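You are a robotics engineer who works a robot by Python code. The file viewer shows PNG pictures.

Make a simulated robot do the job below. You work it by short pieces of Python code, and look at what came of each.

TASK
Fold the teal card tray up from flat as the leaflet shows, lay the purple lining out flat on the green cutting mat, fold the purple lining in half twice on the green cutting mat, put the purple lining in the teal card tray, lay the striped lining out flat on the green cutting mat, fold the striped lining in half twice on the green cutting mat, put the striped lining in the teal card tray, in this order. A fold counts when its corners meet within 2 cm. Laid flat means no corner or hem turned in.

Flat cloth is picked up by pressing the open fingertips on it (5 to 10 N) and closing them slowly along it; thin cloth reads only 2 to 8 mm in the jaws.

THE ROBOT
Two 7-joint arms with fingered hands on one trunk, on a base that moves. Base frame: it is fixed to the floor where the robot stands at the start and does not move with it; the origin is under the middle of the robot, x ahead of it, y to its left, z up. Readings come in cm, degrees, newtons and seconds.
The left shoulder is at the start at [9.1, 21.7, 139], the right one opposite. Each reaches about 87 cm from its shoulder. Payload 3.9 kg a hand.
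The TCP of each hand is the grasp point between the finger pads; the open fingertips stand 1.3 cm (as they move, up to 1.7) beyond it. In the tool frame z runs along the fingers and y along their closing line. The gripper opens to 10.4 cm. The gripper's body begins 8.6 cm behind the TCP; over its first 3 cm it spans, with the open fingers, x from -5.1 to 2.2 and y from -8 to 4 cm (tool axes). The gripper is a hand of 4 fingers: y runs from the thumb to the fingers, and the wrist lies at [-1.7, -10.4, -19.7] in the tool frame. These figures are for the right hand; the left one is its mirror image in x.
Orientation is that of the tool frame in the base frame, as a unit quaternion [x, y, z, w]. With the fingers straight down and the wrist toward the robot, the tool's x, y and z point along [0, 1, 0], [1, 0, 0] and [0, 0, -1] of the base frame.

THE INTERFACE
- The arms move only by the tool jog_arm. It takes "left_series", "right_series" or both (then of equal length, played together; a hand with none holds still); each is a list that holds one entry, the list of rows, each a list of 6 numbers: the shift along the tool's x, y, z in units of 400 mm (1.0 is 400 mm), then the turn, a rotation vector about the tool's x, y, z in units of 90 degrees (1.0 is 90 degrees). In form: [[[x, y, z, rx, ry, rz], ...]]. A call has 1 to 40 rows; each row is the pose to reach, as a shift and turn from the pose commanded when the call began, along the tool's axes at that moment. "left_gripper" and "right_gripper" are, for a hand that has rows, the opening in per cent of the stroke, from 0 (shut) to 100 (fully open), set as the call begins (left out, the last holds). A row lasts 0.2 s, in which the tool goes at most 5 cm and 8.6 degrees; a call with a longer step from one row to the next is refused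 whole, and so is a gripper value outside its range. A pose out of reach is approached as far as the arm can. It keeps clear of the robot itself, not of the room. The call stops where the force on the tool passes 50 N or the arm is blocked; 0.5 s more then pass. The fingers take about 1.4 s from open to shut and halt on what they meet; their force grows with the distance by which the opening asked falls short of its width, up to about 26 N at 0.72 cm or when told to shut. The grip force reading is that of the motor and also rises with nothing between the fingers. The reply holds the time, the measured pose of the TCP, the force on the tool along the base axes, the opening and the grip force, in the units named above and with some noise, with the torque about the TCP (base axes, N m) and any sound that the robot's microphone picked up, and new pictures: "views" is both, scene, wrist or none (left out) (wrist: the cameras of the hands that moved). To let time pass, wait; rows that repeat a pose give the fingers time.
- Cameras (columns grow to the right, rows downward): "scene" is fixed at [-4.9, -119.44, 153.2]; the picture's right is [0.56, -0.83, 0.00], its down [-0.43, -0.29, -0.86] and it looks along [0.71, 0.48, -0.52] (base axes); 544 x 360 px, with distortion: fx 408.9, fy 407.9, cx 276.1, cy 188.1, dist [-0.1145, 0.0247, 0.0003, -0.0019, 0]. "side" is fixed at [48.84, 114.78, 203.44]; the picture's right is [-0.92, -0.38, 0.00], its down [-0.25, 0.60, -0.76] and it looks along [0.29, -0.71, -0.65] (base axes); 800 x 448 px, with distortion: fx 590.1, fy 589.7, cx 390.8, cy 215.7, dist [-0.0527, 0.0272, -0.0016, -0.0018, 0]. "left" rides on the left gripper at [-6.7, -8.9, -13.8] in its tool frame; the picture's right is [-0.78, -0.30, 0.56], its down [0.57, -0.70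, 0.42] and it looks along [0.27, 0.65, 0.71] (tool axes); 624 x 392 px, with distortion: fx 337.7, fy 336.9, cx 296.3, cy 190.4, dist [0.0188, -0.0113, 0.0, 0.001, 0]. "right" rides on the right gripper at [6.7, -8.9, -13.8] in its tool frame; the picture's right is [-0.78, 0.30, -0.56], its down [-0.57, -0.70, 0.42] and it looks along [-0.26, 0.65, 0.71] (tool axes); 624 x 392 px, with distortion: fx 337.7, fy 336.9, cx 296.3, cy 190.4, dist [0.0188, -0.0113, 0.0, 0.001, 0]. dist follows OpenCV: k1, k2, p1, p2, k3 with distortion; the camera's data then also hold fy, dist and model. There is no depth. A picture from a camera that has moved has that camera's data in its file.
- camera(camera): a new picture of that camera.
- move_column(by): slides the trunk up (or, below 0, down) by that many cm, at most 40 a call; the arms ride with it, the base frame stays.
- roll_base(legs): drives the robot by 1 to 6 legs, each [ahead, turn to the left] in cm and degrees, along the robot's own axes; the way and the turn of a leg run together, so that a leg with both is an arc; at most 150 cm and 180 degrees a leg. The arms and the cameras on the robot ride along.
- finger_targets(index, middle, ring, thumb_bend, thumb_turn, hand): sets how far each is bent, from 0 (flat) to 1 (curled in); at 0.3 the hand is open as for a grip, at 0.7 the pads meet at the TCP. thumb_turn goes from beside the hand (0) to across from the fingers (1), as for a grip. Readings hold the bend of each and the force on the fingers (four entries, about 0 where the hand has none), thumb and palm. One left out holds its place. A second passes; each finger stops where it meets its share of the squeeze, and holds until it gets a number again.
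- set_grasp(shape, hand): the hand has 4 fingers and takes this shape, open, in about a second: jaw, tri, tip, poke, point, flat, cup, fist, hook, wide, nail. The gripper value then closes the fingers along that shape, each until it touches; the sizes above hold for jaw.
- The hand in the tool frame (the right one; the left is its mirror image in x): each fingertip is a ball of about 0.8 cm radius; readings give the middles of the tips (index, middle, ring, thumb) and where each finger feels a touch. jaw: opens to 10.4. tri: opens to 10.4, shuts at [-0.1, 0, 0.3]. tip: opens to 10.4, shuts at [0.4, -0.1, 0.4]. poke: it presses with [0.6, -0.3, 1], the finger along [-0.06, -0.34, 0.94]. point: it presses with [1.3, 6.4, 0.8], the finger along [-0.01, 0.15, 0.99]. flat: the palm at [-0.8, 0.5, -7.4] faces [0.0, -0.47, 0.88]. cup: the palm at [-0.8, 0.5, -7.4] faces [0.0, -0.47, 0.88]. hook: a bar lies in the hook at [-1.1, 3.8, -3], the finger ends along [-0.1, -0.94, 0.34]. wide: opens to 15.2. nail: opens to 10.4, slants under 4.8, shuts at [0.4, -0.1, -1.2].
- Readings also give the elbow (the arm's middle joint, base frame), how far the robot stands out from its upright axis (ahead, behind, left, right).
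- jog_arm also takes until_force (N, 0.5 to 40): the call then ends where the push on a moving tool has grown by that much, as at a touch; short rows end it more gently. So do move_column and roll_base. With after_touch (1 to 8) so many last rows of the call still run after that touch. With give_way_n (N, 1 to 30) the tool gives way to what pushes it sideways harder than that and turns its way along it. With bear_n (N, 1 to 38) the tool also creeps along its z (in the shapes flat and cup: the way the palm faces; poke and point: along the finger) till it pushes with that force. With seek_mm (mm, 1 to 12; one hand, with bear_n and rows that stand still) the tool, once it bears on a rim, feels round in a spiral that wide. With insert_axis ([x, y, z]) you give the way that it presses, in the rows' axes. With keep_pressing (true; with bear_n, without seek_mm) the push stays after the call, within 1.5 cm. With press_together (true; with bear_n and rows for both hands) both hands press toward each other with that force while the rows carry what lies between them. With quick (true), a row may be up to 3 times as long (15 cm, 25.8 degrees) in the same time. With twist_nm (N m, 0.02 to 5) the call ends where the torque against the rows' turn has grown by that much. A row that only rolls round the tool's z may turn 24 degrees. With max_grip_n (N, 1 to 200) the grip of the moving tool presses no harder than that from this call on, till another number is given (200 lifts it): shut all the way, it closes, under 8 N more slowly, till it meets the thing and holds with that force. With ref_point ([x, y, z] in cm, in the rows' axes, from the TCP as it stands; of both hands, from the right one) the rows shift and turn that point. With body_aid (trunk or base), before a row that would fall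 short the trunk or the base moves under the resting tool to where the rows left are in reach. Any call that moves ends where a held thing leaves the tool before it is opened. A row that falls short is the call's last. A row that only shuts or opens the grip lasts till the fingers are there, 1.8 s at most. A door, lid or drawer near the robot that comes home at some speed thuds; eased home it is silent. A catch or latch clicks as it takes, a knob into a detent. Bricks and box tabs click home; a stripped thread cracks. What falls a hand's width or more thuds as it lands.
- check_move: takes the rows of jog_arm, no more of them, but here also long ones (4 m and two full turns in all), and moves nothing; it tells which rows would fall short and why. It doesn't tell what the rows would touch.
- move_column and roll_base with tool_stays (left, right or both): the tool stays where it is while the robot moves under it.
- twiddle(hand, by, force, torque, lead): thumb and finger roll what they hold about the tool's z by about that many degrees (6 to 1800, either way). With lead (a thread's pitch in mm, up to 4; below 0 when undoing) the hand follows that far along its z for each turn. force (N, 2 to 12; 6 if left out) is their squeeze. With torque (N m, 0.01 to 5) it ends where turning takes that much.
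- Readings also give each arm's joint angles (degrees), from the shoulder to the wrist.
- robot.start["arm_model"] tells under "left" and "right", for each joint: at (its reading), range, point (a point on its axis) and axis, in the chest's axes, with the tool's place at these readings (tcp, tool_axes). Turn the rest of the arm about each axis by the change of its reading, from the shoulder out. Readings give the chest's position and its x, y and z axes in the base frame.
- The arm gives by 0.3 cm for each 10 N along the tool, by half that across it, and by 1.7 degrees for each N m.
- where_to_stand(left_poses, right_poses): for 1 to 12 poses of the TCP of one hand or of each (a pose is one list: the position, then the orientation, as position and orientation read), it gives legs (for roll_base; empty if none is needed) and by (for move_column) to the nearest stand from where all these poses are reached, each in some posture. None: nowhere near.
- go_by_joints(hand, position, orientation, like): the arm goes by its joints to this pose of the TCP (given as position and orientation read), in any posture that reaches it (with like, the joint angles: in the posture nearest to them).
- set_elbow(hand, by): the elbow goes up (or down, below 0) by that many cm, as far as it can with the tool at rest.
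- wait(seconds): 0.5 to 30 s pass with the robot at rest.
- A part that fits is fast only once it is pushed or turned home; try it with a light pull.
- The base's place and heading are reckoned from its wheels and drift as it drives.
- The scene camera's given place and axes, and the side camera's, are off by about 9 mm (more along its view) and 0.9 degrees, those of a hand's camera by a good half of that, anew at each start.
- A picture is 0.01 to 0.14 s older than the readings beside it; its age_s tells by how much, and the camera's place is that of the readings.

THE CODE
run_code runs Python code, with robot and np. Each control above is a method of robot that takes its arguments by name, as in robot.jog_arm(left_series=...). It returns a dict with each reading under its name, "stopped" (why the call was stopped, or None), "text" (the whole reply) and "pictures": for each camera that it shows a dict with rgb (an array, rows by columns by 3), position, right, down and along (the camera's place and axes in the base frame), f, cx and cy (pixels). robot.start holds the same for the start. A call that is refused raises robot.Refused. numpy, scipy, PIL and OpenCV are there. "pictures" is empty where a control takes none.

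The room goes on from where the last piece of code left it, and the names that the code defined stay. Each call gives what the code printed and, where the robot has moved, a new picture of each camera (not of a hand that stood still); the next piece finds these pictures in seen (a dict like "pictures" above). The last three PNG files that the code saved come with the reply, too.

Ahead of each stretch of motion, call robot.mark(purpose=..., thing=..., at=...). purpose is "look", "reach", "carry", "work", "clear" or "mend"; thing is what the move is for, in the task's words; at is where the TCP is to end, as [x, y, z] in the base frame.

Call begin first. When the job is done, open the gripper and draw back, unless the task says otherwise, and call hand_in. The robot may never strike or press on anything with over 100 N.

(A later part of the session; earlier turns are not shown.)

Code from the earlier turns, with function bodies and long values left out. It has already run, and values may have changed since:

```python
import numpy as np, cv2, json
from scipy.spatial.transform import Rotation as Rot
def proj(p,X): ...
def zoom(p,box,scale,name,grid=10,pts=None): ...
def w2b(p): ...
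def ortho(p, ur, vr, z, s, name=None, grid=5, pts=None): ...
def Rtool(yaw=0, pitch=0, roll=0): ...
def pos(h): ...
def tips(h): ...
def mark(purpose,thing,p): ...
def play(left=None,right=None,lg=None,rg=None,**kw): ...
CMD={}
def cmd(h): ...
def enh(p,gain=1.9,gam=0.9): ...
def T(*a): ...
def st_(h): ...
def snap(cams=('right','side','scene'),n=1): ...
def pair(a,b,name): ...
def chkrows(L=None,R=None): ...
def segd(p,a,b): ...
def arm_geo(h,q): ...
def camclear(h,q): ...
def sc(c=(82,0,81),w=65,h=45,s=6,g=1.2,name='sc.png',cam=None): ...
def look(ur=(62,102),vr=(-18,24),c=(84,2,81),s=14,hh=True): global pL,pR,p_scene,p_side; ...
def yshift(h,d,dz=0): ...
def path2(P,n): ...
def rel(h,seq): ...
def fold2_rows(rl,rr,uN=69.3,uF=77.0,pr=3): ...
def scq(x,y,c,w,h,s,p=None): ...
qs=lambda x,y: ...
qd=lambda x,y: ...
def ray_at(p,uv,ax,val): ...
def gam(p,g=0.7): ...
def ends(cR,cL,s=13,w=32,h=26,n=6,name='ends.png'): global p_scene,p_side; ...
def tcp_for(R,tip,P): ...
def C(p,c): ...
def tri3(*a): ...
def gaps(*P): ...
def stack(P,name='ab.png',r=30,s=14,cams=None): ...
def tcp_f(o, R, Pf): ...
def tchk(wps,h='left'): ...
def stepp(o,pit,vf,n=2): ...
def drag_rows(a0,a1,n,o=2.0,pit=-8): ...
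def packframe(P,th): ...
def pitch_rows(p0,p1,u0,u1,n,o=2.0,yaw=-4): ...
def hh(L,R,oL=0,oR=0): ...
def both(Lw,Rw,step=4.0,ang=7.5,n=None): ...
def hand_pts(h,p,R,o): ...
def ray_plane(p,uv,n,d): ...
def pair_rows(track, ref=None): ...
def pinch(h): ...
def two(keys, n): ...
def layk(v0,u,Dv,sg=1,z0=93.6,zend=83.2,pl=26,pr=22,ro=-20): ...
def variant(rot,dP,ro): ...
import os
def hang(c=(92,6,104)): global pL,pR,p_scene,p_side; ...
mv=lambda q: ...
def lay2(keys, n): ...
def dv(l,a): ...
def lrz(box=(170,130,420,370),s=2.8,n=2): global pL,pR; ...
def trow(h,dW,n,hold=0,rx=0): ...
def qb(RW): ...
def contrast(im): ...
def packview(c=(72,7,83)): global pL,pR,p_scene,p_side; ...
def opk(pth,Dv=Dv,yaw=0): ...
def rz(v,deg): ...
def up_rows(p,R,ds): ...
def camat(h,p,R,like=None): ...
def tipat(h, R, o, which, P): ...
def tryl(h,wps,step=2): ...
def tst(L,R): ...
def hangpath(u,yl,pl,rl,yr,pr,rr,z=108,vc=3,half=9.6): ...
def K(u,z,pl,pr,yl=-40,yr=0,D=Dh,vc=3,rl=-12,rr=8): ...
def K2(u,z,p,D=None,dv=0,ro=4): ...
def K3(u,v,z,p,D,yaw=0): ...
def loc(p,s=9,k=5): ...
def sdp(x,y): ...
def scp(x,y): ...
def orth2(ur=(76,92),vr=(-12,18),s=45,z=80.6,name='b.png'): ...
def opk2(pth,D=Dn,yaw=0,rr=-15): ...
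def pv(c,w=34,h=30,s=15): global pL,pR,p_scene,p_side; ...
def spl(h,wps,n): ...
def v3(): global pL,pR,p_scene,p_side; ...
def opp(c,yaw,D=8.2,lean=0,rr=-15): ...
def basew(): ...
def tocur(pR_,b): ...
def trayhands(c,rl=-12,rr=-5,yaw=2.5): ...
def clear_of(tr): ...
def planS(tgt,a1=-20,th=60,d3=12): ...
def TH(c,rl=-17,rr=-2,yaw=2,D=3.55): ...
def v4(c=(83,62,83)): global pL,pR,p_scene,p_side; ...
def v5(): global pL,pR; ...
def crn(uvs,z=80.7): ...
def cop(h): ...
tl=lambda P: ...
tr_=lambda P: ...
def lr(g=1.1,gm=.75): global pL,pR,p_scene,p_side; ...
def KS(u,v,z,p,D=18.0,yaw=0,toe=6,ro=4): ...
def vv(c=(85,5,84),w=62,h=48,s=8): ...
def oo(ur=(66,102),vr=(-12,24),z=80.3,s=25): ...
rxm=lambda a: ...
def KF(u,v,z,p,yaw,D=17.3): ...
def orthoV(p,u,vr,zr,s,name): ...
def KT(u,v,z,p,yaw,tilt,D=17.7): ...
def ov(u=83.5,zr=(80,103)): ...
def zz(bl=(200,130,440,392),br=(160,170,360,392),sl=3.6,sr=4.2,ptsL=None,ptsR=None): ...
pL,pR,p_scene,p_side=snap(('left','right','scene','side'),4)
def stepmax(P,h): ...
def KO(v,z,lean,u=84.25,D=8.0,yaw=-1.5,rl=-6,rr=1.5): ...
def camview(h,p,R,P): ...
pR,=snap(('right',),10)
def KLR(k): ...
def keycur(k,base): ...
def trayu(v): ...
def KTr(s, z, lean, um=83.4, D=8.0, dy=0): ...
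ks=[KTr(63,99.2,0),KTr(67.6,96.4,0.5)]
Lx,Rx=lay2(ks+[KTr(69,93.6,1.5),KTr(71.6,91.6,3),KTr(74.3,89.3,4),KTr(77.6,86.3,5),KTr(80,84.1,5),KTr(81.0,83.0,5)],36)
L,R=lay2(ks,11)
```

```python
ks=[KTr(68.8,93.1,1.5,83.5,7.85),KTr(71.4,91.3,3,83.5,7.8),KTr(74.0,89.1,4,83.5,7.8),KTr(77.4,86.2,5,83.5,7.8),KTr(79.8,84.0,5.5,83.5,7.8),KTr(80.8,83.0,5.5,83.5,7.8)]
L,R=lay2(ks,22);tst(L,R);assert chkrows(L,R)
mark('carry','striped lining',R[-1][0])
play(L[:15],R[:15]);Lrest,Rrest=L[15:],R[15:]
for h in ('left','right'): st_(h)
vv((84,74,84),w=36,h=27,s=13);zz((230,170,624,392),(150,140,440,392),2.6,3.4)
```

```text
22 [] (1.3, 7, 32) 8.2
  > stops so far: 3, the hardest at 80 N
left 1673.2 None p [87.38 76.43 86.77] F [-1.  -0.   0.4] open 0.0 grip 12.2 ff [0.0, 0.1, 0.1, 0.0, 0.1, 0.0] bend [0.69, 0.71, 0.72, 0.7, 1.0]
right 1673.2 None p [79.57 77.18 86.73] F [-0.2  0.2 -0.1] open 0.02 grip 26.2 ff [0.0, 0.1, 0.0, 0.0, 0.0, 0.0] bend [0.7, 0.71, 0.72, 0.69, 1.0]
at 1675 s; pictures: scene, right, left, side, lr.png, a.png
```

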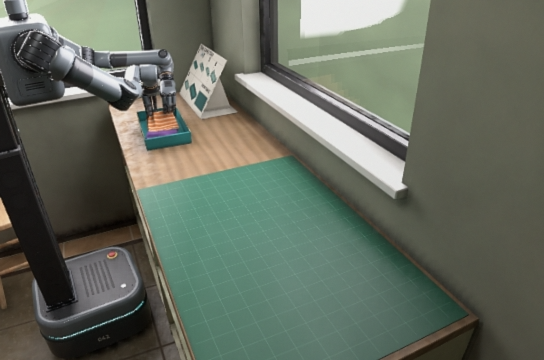

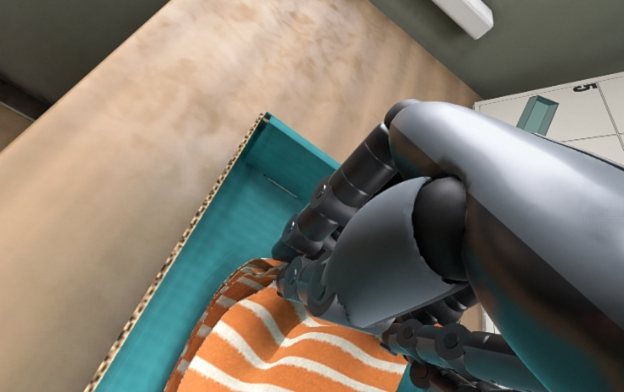

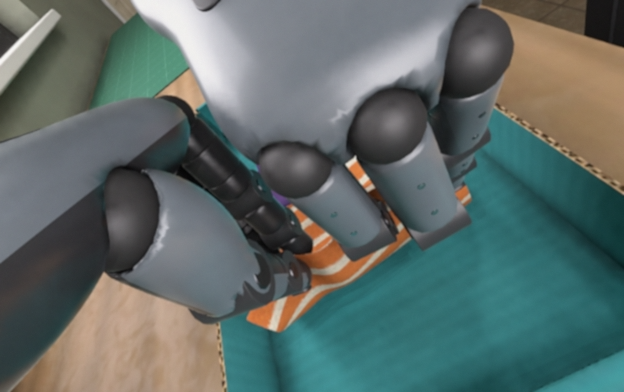

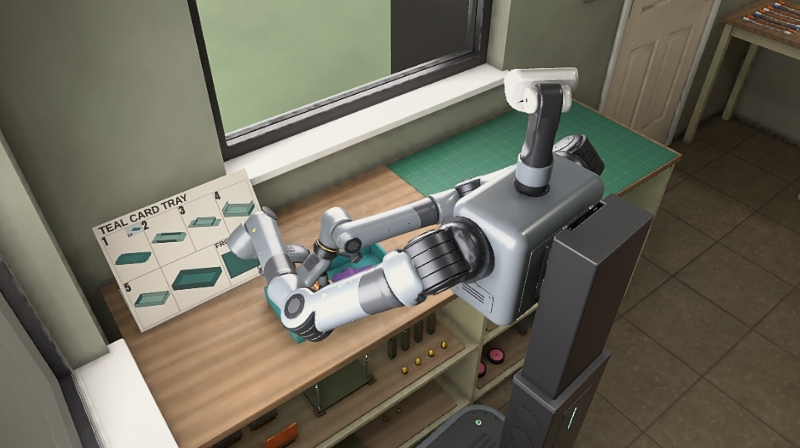

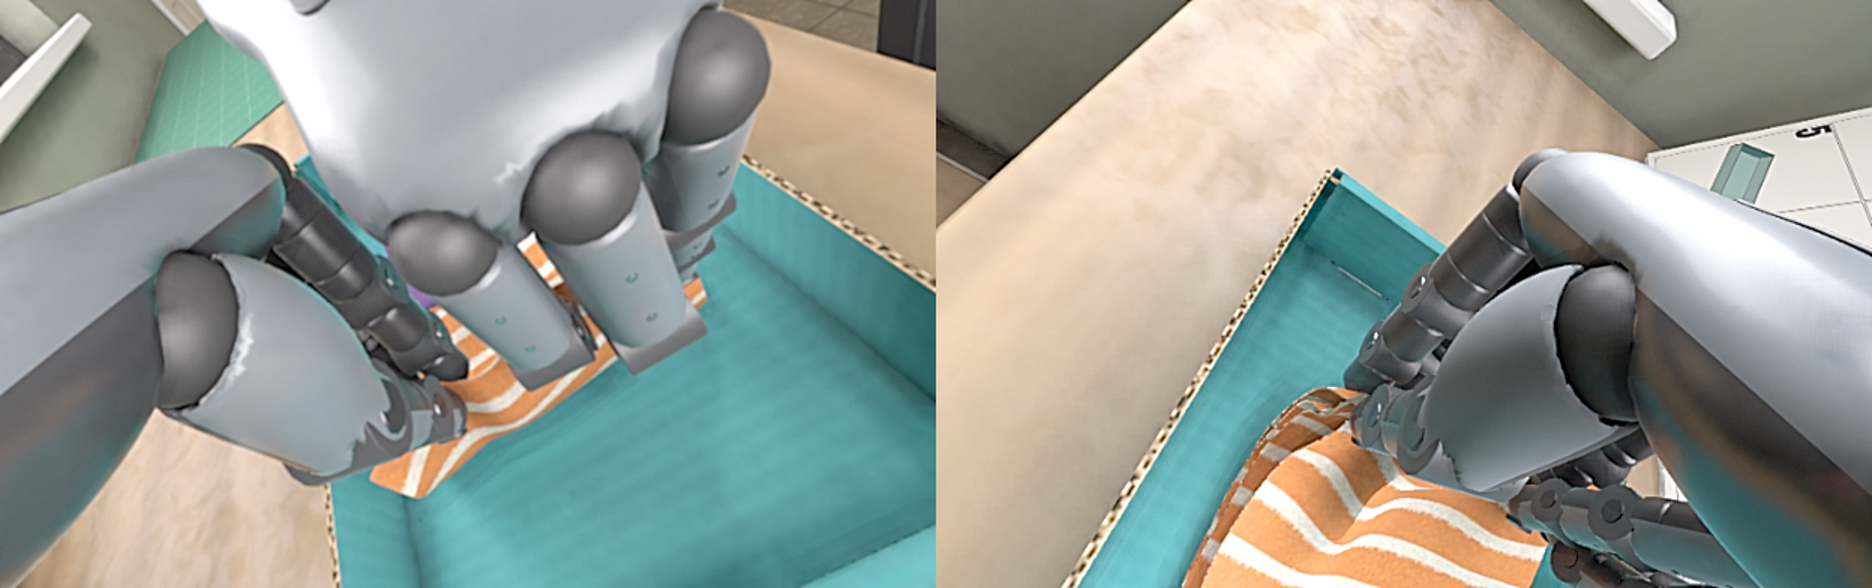

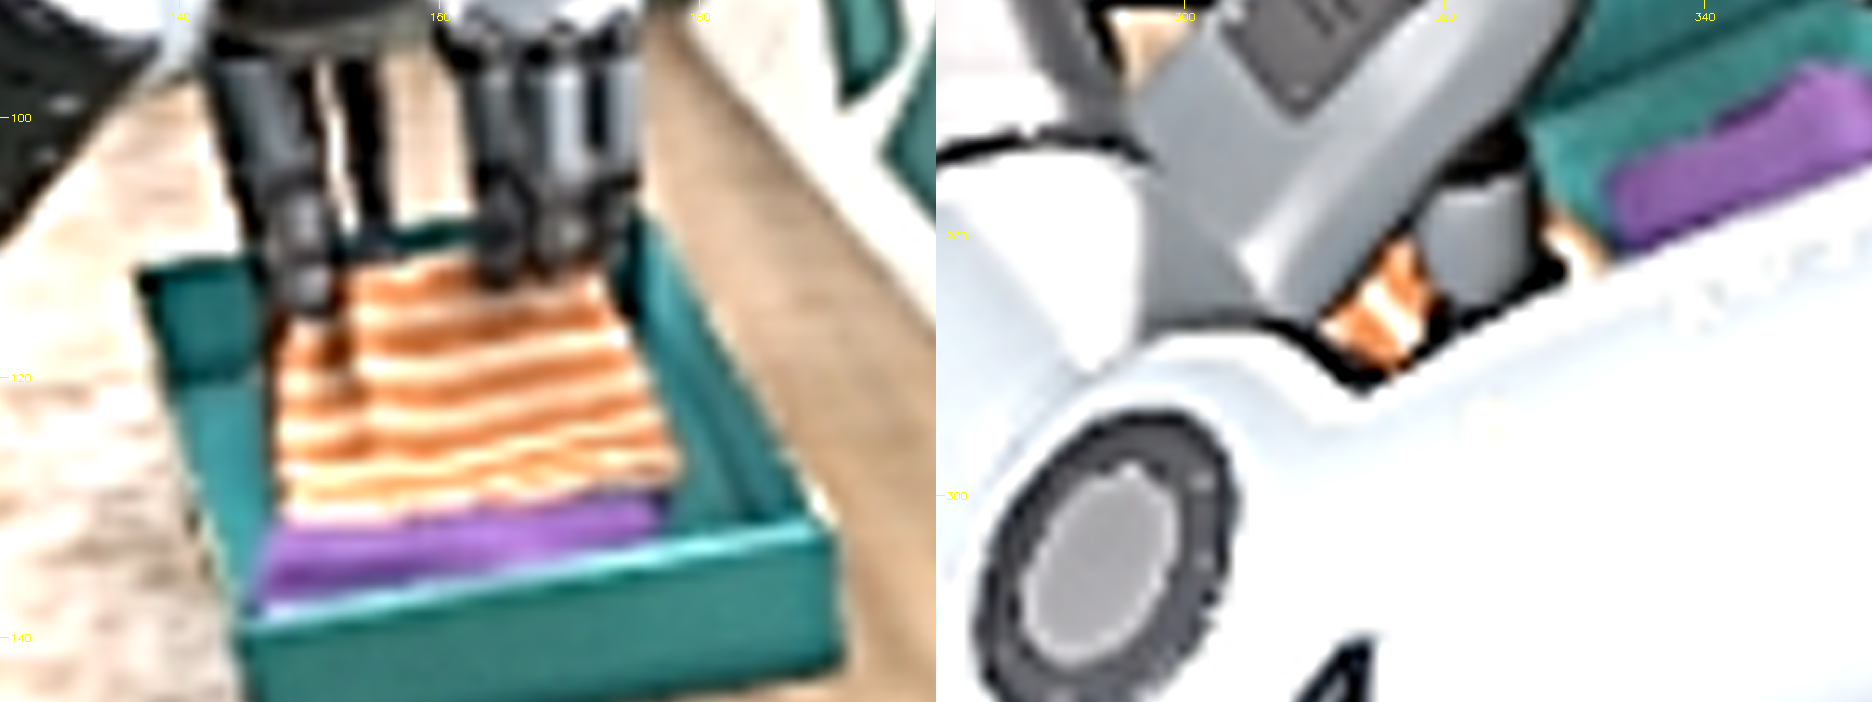

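```python
assert chkrows(Lrest,Rrest)
r=play(Lrest,Rrest,until_force=4)
for h in ('left','right'): st_(h);print(np.round(tips(h),1))
vv((84,76,83),w=36,h=27,s=13)
```

```text
> stops so far: 3, the hardest at 80 N
left 1678.0 None p [87.55 80.37 82.93] F [-0.7  0.3  1.1] open 0.0 grip 11.5 ff [0.0, 0.0, 0.1, 0.1, 0.0, 0.0] bend [0.69, 0.71, 0.72, 0.7, 1.0]
[[86.8 80.  82.7]
 [88.5 80.  82.4]
 [90.5 80.  82.6]
 [87.7 81.3 82.5]]
right 1678.0 None p [80.1  81.2  82.87] F [0.5 0.4 1.1] open 0.02 grip 26.0 ff [0.0, 0.5, 0.0, 0.1, 0.1, 0.0] bend [0.7, 0.71, 0.72, 0.69, 1.0]
[[79.4 81.5 82.5]
 [81.3 81.5 82.3]
 [83.  81.1 82.8]
 [80.2 80.3 82.7]]
at 1678 s; pictures: scene, right, left, side, lr.png, a.png
```

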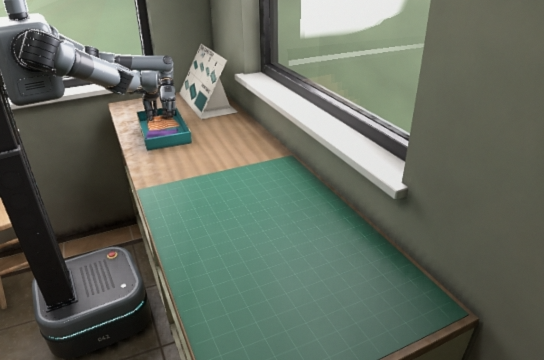

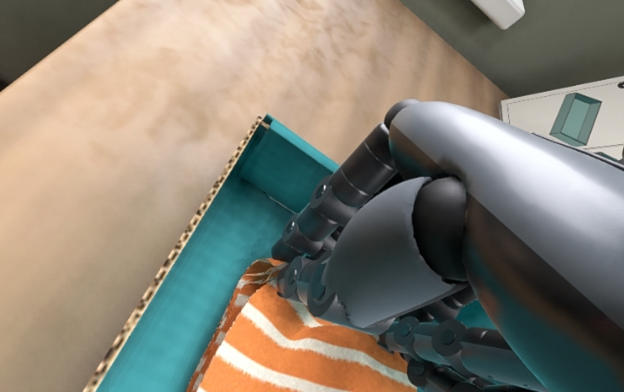

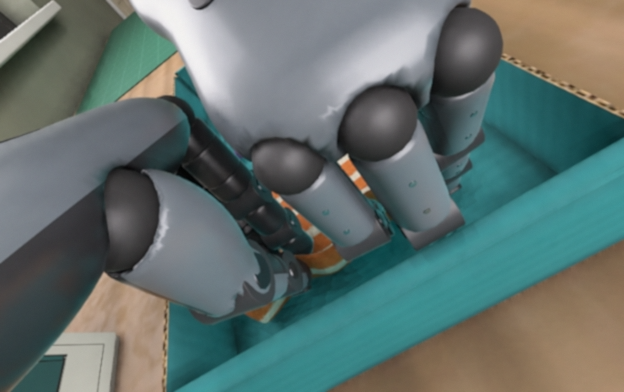

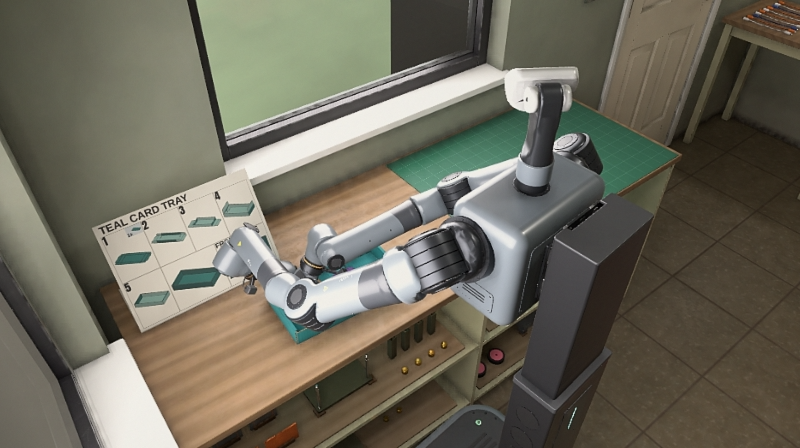

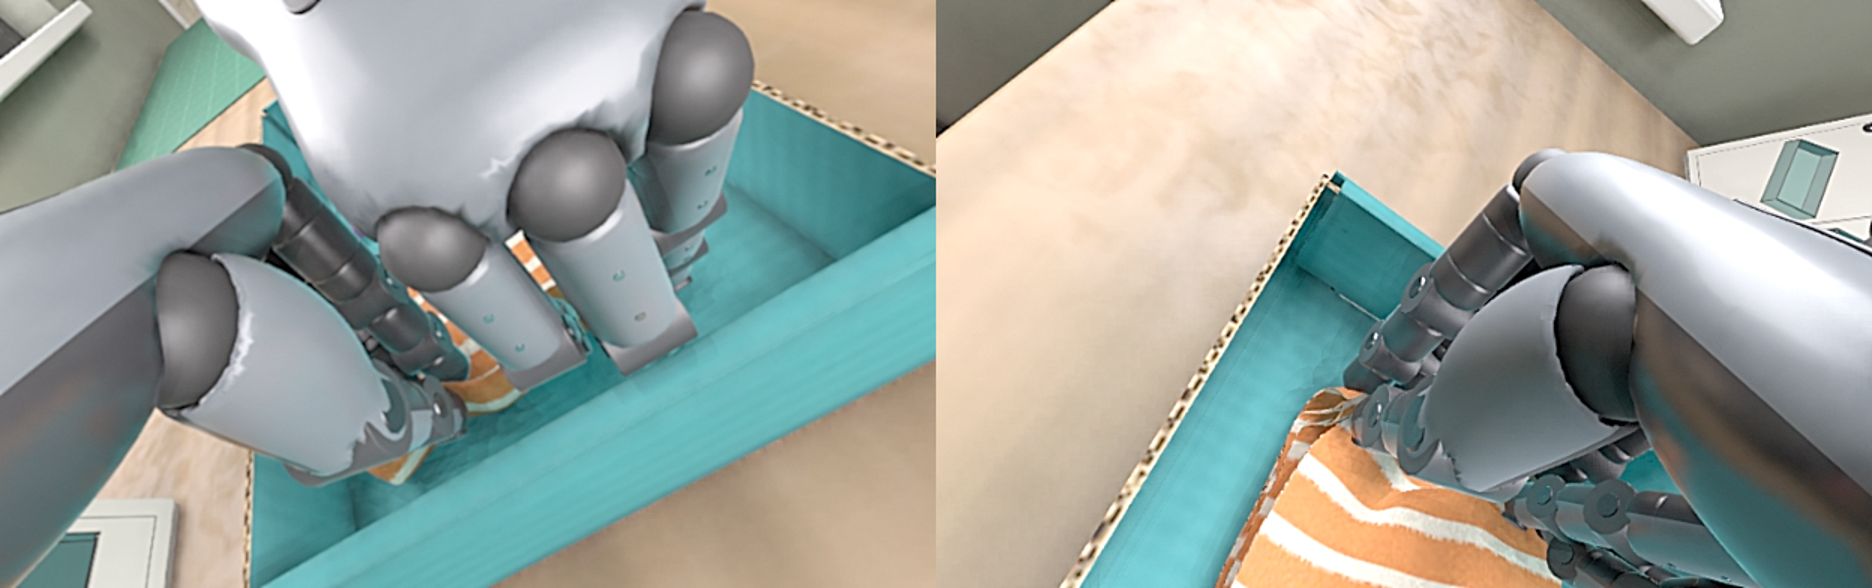

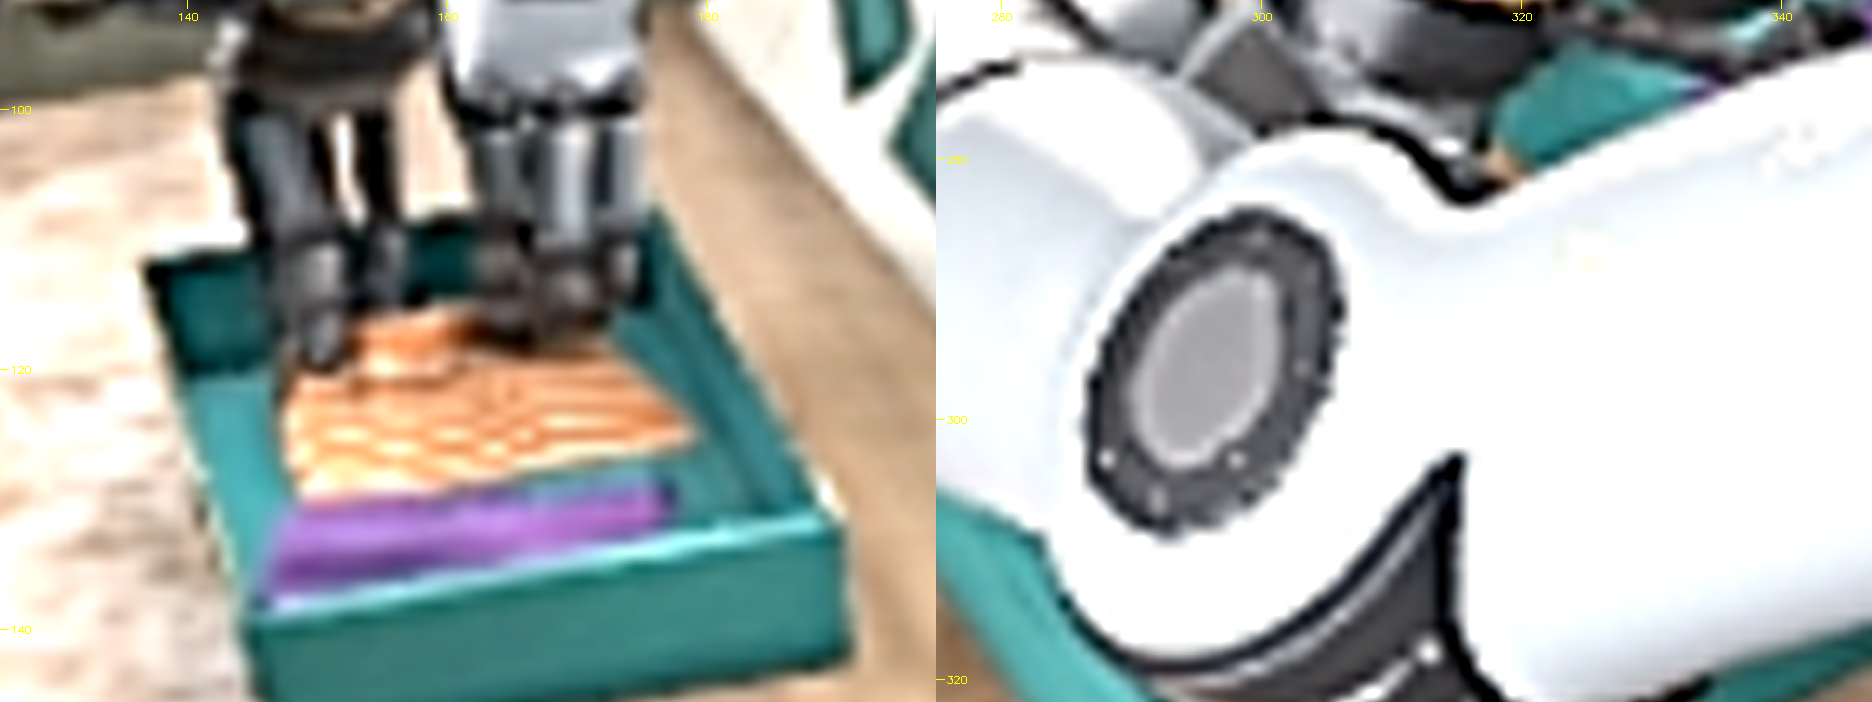

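```python
ks=[KTr(79.9,83.15,5,83.5,7.8),KTr(79.6,83.6,4.5,83.5,7.8),KTr(79.4,84.8,4,83.5,7.9),KTr(79.0,86.4,3,83.5,8.1)]
L=[KLR(k)[0] for k in ks];R=[KLR(k)[1] for k in ks]
c0=(CMD.get('left'),CMD.get('right'))
CMD['left'],CMD['right']=L[-1],R[-1]
eL=(np.array((90.0,77.5,92.0)),Rtool(-90,0.8,-6));eR=(np.array((78.3,72.5,90.5)),Rtool(84,2,-3))
L2=spl('left',[((88.4,78.3,89.2),Rtool(-93,2,-6)),eL],7);R2=spl('right',[((79.0,77.4,89.0),Rtool(85.5,0,0)),eR],7)
CMD['left'],CMD['right']=c0
L+=L2;R+=R2;print(hh(L,R,2.3,2.3),camview('right',*eR,(77.8,70.2,80.7)));assert chkrows(L,R)
mark('clear','striped lining',eR[0])
play(L,R,22,22)
for h in ('left','right'): st_(h)
vv((84,72,82),w=36,h=27,s=13);oo((72,96),(60,88),80.8,32)
```

```text
[(1.3, 7, 32), (1.3, 7, 32), (1.3, 7, 32), (1.5, 7, 32), (1.8, 7, 32), (2.3, 7, 32), (2.9, 7, 32), (3.7, 7, 32), (4.1, 7, 23), (4.6, 6, 23), (5.2, 5, 22)] (array([ 69.9,  64. , 103.6]), array([195., 325.]), 25.0, 66)
  > stops so far: 3, the hardest at 80 N
left 1680.9 None p [90.11 77.43 92.04] F [-0.6  0.2 -0.4] open 2.28 grip 0.1 ff [0.1, 0.1, 0.1, 0.0, 0.1, 0.0] bend [0.61, 0.61, 0.61, 0.61, 1.0]
right 1680.9 None p [78.3  72.53 90.71] F [ 0.5 -0.2 -0.9] open 2.4 grip 0.1 ff [0.1, 0.0, 0.1, 0.1, 0.1, 0.0] bend [0.61, 0.61, 0.62, 0.61, 1.0]
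at 1681 s; pictures: scene, right, left, side, lr.png, a.png, o.png
```

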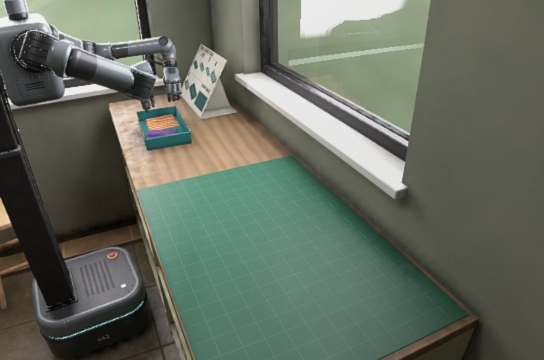

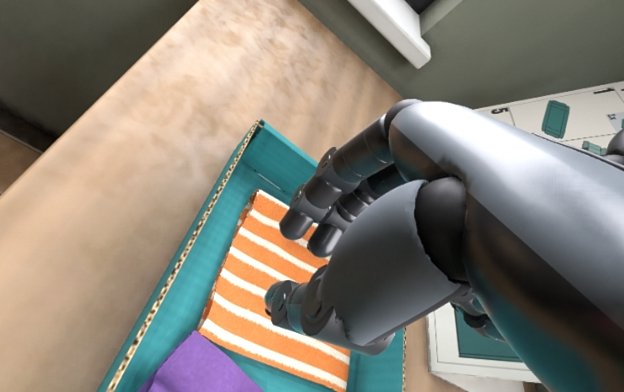

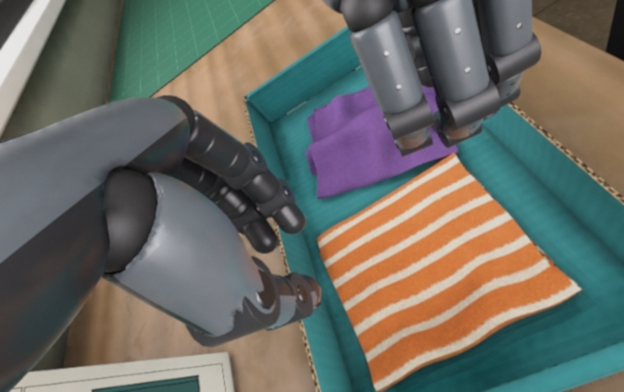

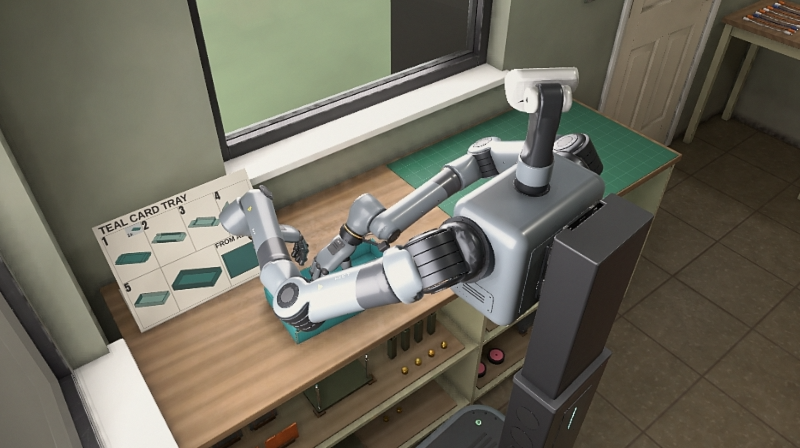

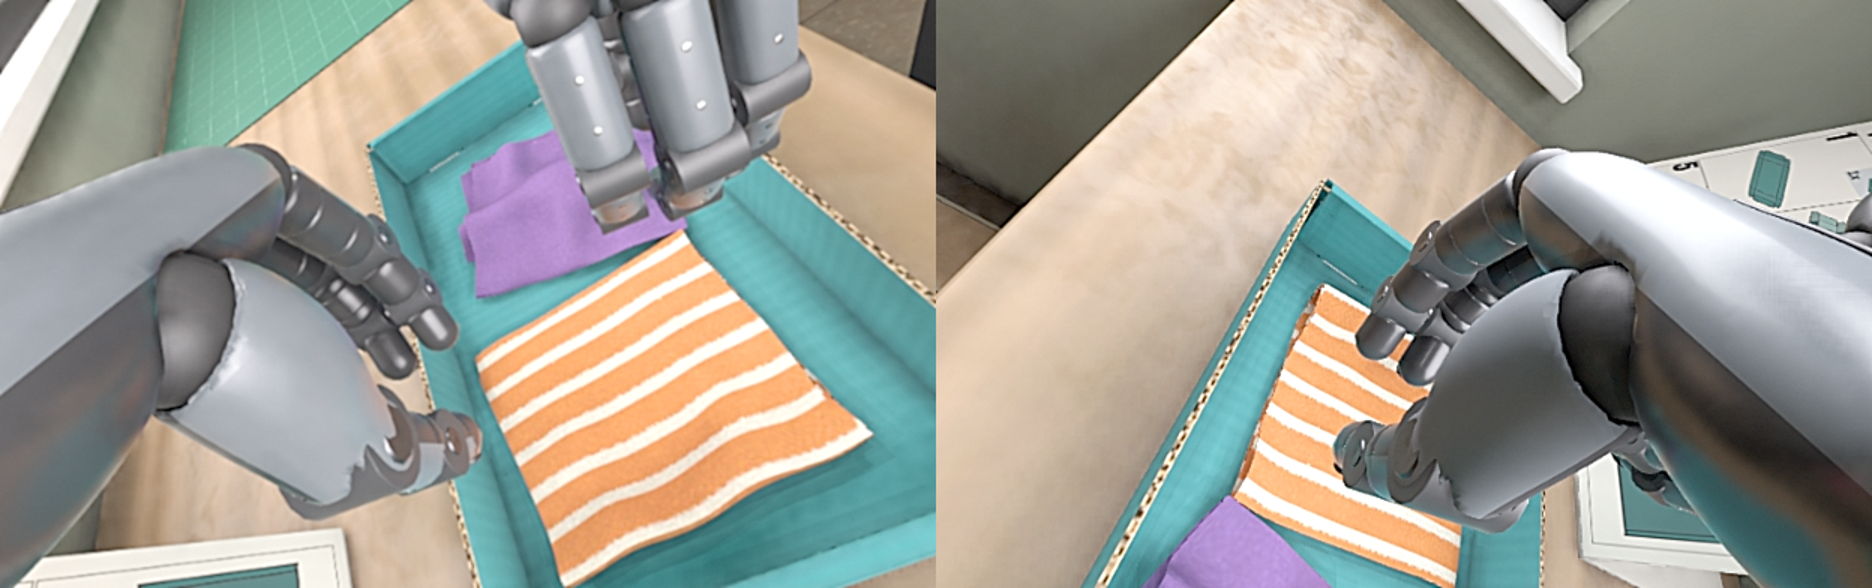

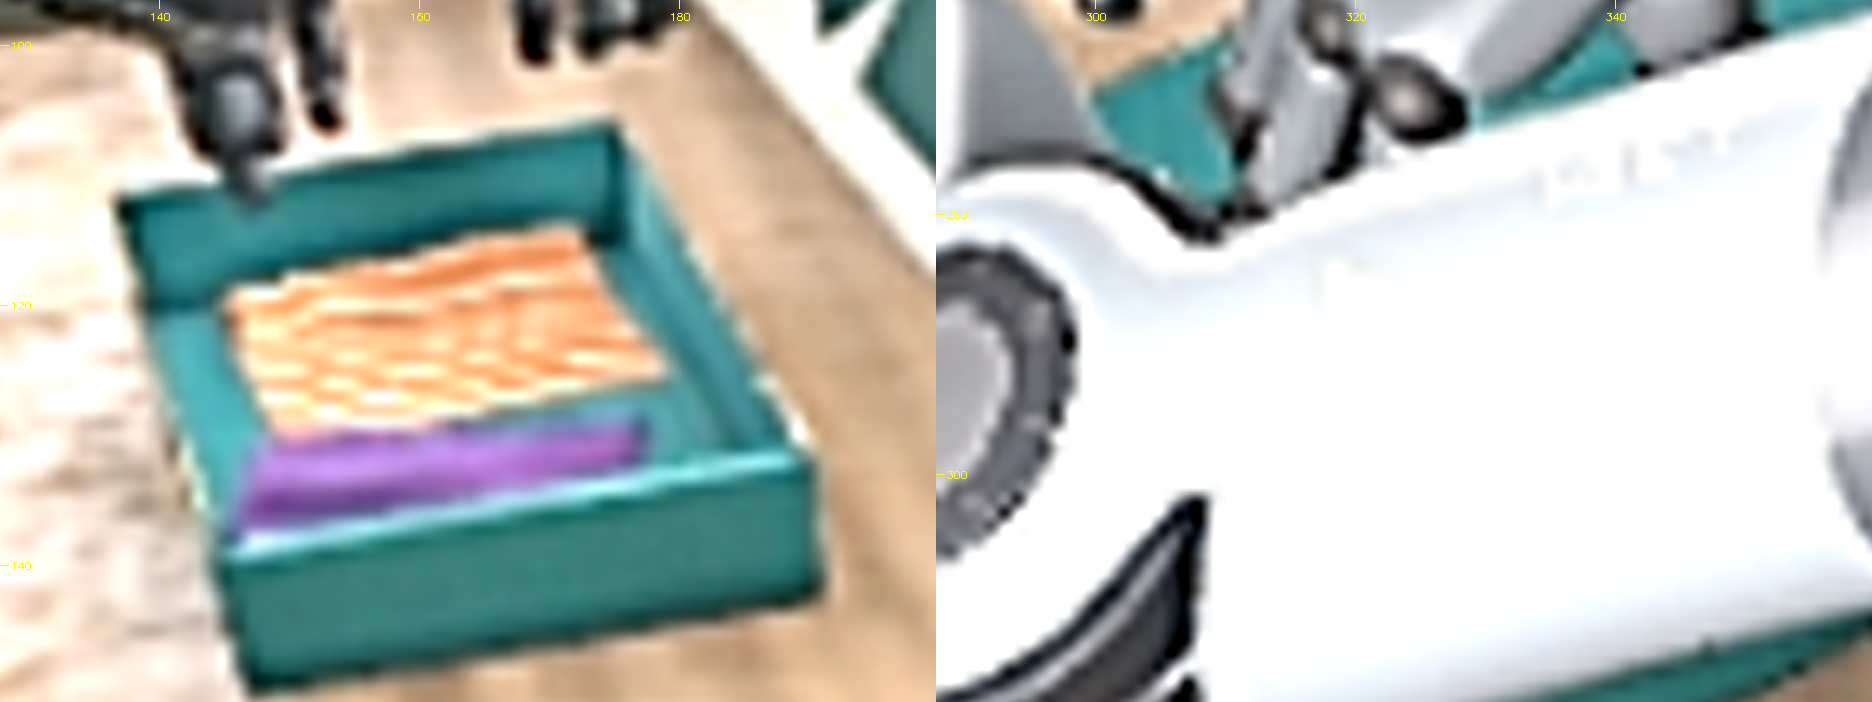

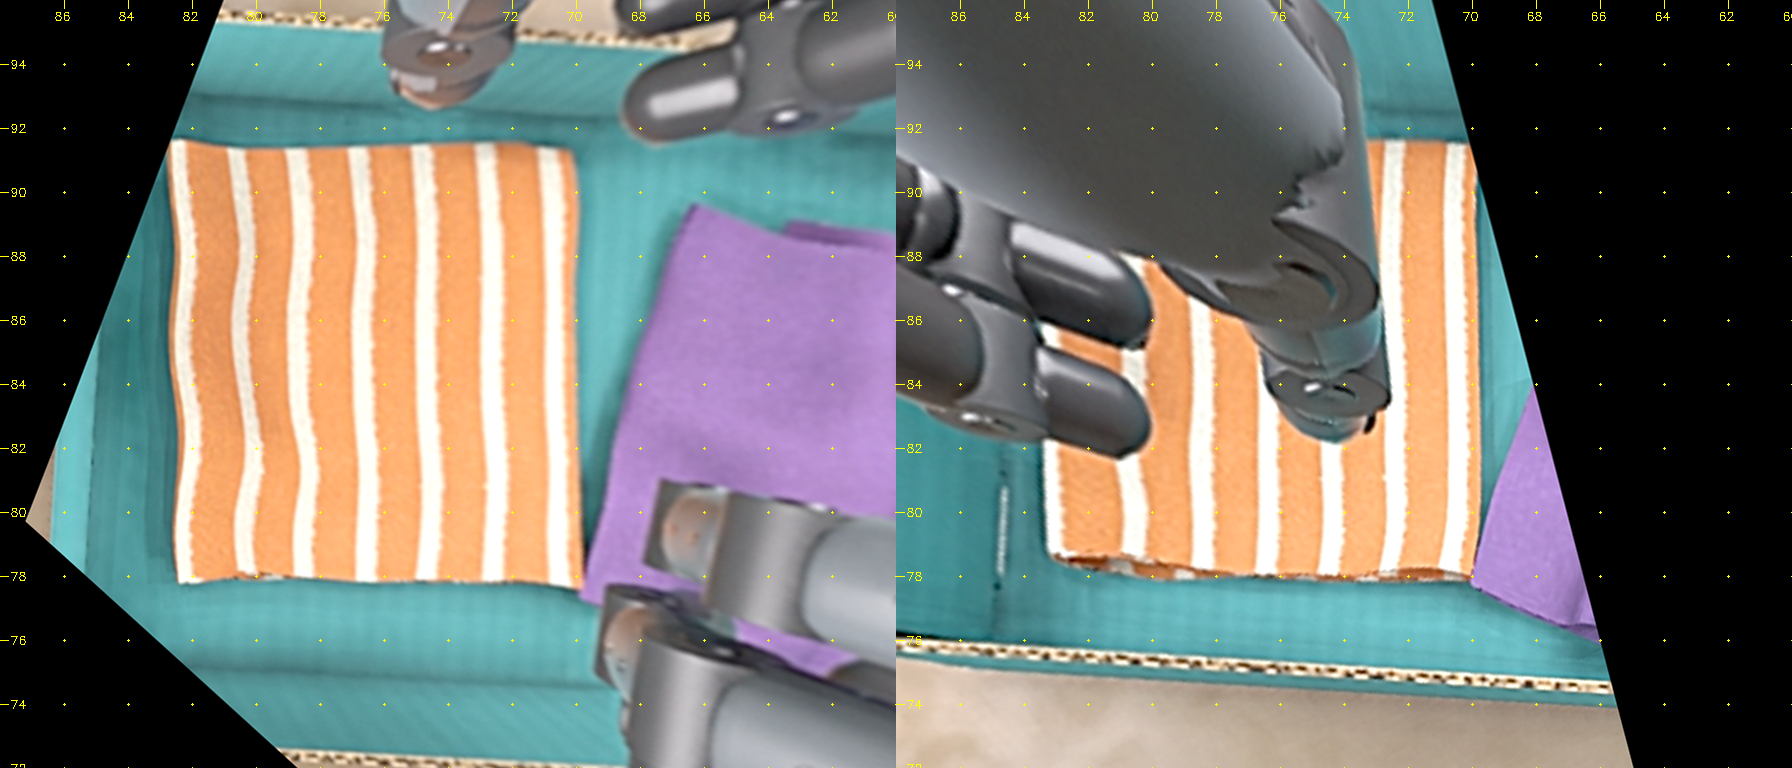

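```python
pR,pL=snap(('right','left'),12)
zoom(gam(enh(pR,1.3),.7),(185,270,245,350),13,'a_.png',10);zoom(gam(enh(pL,1.3),.8),(425,135,505,215),13,'b_.png',10);pair('a_.png','b_.png','z.png');os.remove('a_.png');os.remove('b_.png')
ortho(gam(enh(pR,1.3),.7),(76,81),(67,85),80.7,100,'o.png',1)
```

```text
at 1681 s; pictures: z.png, o.png
```

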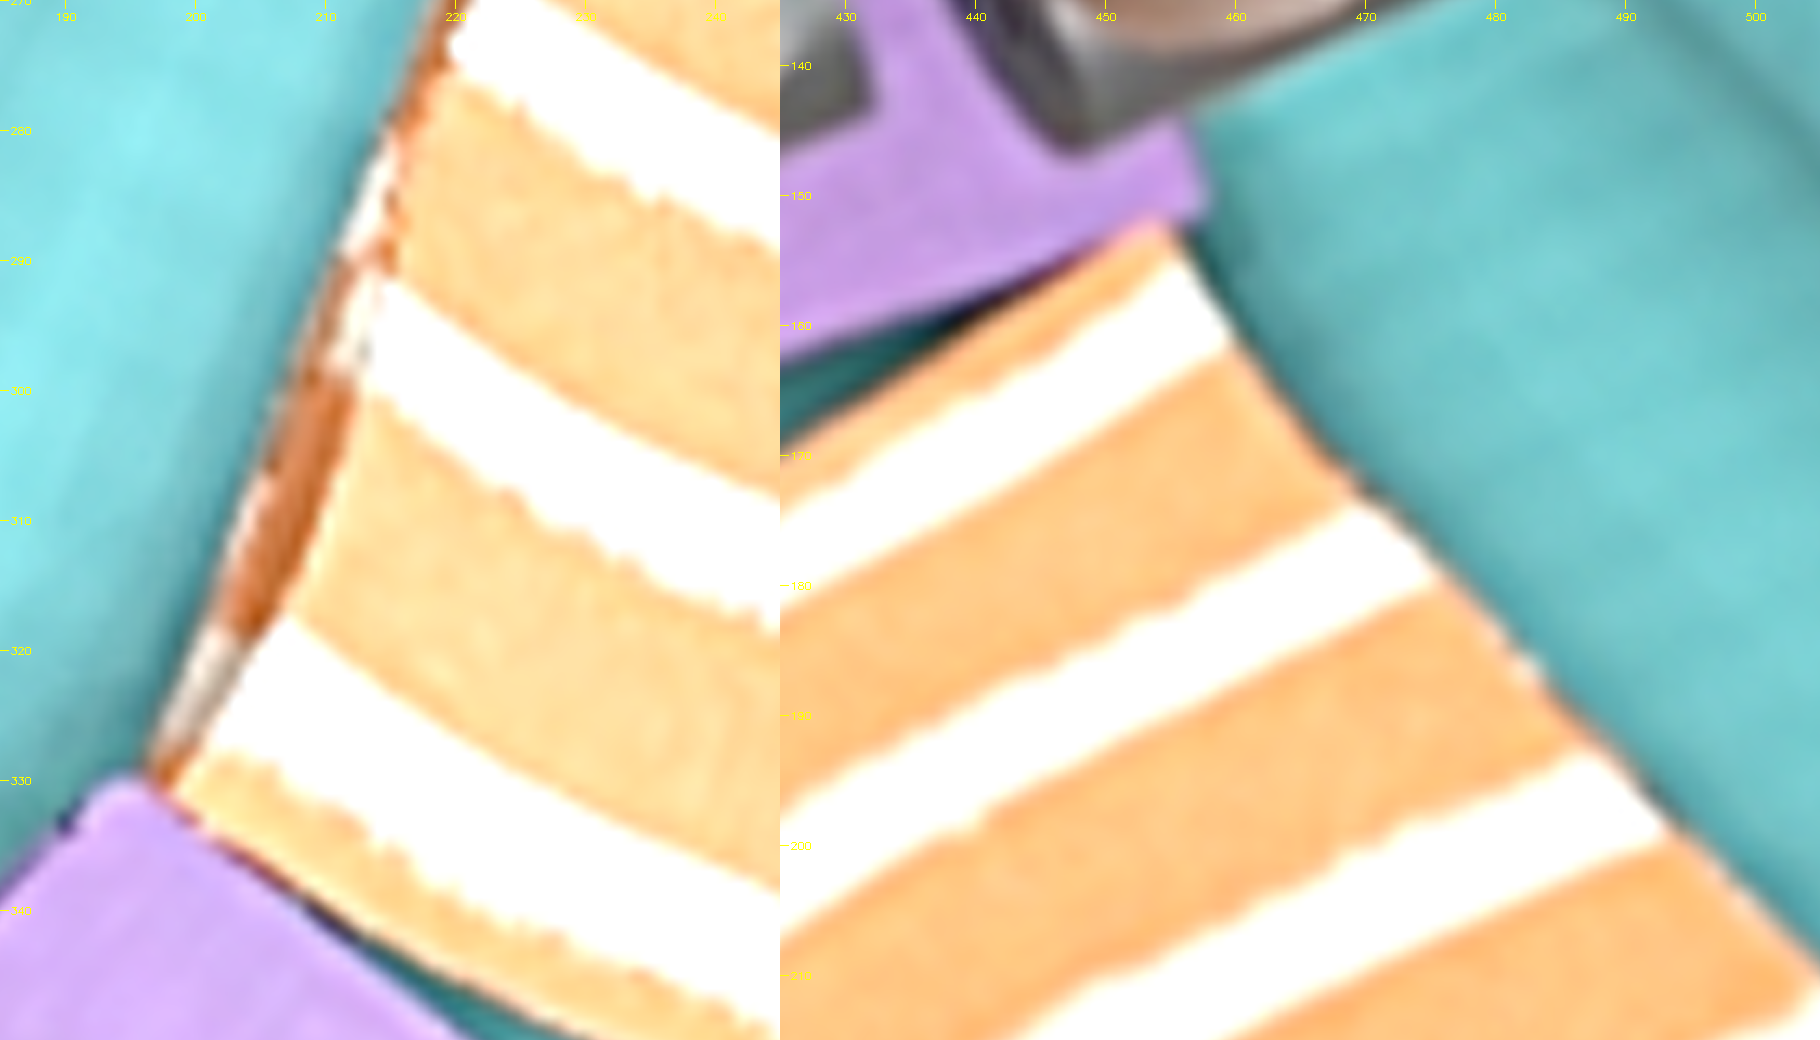

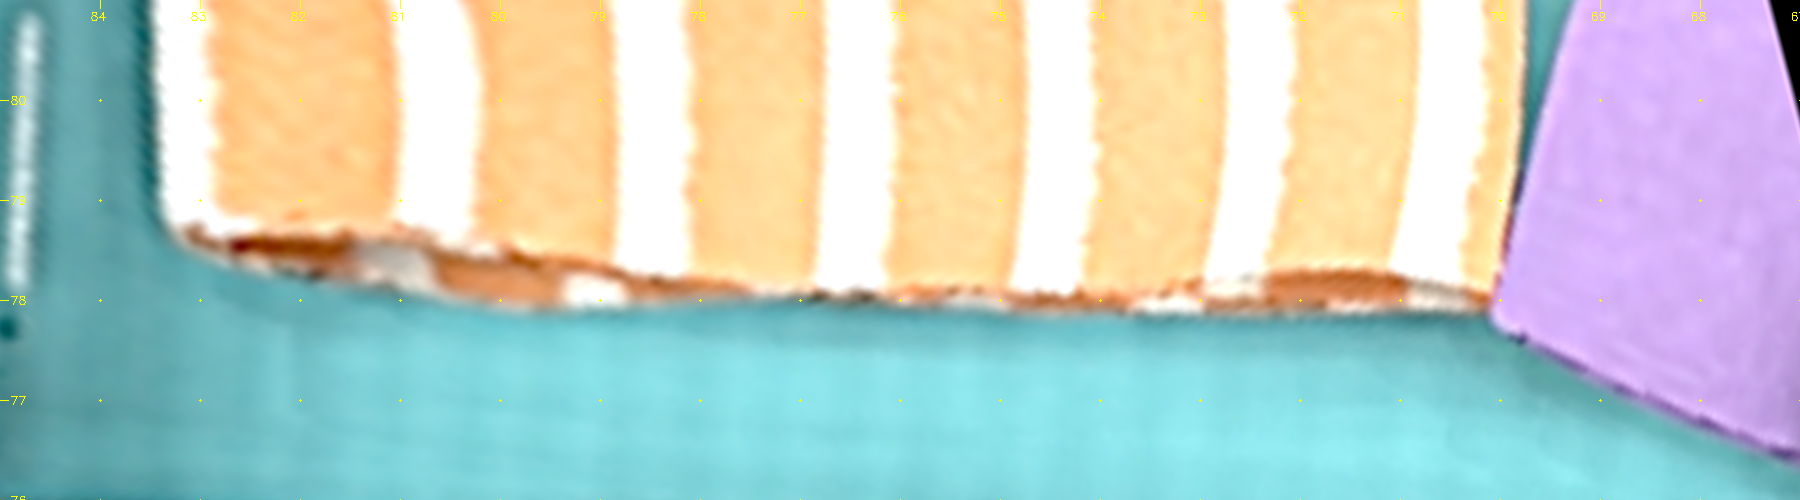

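```python
for p,y,pi,ro in [((81.5,58,90),84,2,0),((81.5,55,90),84,2,0),((82,55,90),75,2,0),((82.5,54,90),70,5,0),((83,53,90),60,5,0)]:
    Rr=Rtool(y,pi,ro)
    print(p,y,camview('right',p,Rr,(74,59,81)),camview('right',p,Rr,(86.5,54,81))[1],camview('right',p,Rr,(78,70,81))[1],hh([cmd('left')],[(np.array(p),Rr)],2.4,6),chkrows(None,[(np.array(p,float),Rr)]))
```

```text
(81.5, 58, 90) 84 (array([ 73.9,  49.4, 103.5]), array([128., 236.]), 24.5, 67) [270. 382.] [236. 154.] [(10.2, 3, 19)] True
(81.5, 55, 90) 84 (array([ 73.9,  46.4, 103.5]), array([150., 200.]), 25.8, 61) [281. 336.] [245. 133.] [(13.1, 3, 19)] True
(82, 55, 90) 75 (array([ 73.1,  47.7, 103.5]), array([126., 208.]), 25.2, 63) [278. 324.] [216. 122.] [(13.5, 3, 11)] True
(82.5, 54, 90) 70 (array([ 72.8,  46.8, 103. ]), array([108., 206.]), 25.1, 61) [272. 310.] [193. 115.] [(14.5, 3, 3)] True
(83, 53, 90) 60 (array([ 72.2,  47.6, 103. ]), array([ 81., 208.]), 24.8, 62) [264. 288.] [154. 100.] [(15.2, 3, 3)] True
at 1681 s; pictures: scene, side
```

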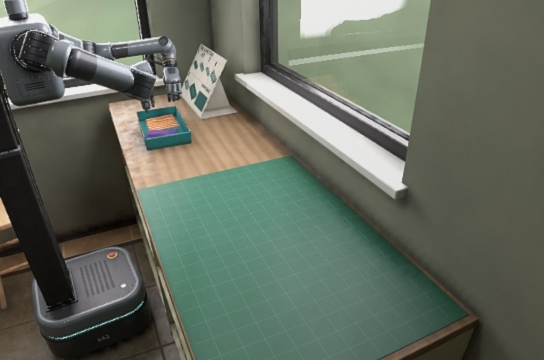

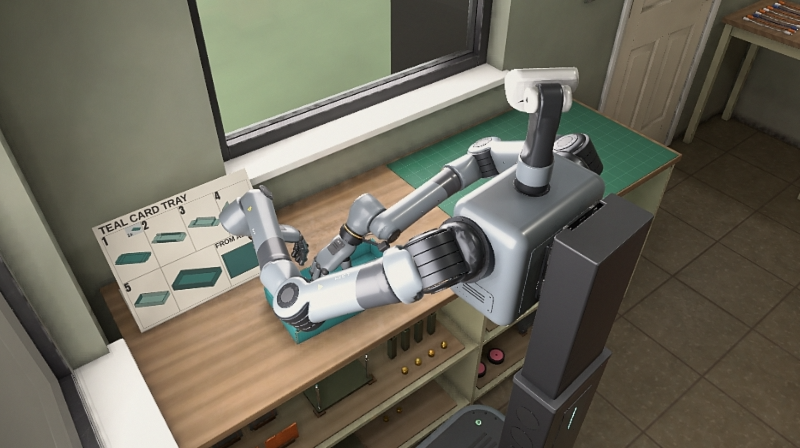

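```python
e=(np.array((82,51.5,90.8)),Rtool(70,4,0))
R=spl('right',[((79.5,64,91.2),Rtool(80,3,-1.5)),e],11)
print(min(hh([cmd('left')]*11,R,2.4,10)));assert chkrows(None,R)
mark('clear','striped lining',e[0])
play(None,R,None,100);st_('right')
lr();oo((70,96),(48,86),81.0,24)
pR,pL=snap(('right','left'),10)
zoom(gam(enh(pR,1.4),.65),(90,80,310,320),4,'a_.png',20);zoom(gam(enh(pL,1.4),.7),(290,40,480,210),5.4,'b_.png',20);pair('a_.png','b_.png','z.png');os.remove('a_.png');os.remove('b_.png')
```

```text
(3.8, 3, 19)
  > stops so far: 3, the hardest at 80 N
right 1683.7 None p [81.75 51.73 90.84] F [ 0.3 -1.   0.5] open 10.25 grip 0.1 ff [0.0, 0.0, 0.0, 0.0, 0.0, 0.0] bend [0.33, 0.3, 0.3, 0.3, 0.98]
at 1684 s; pictures: scene, right, side, lr.png, o.png, z.png
```

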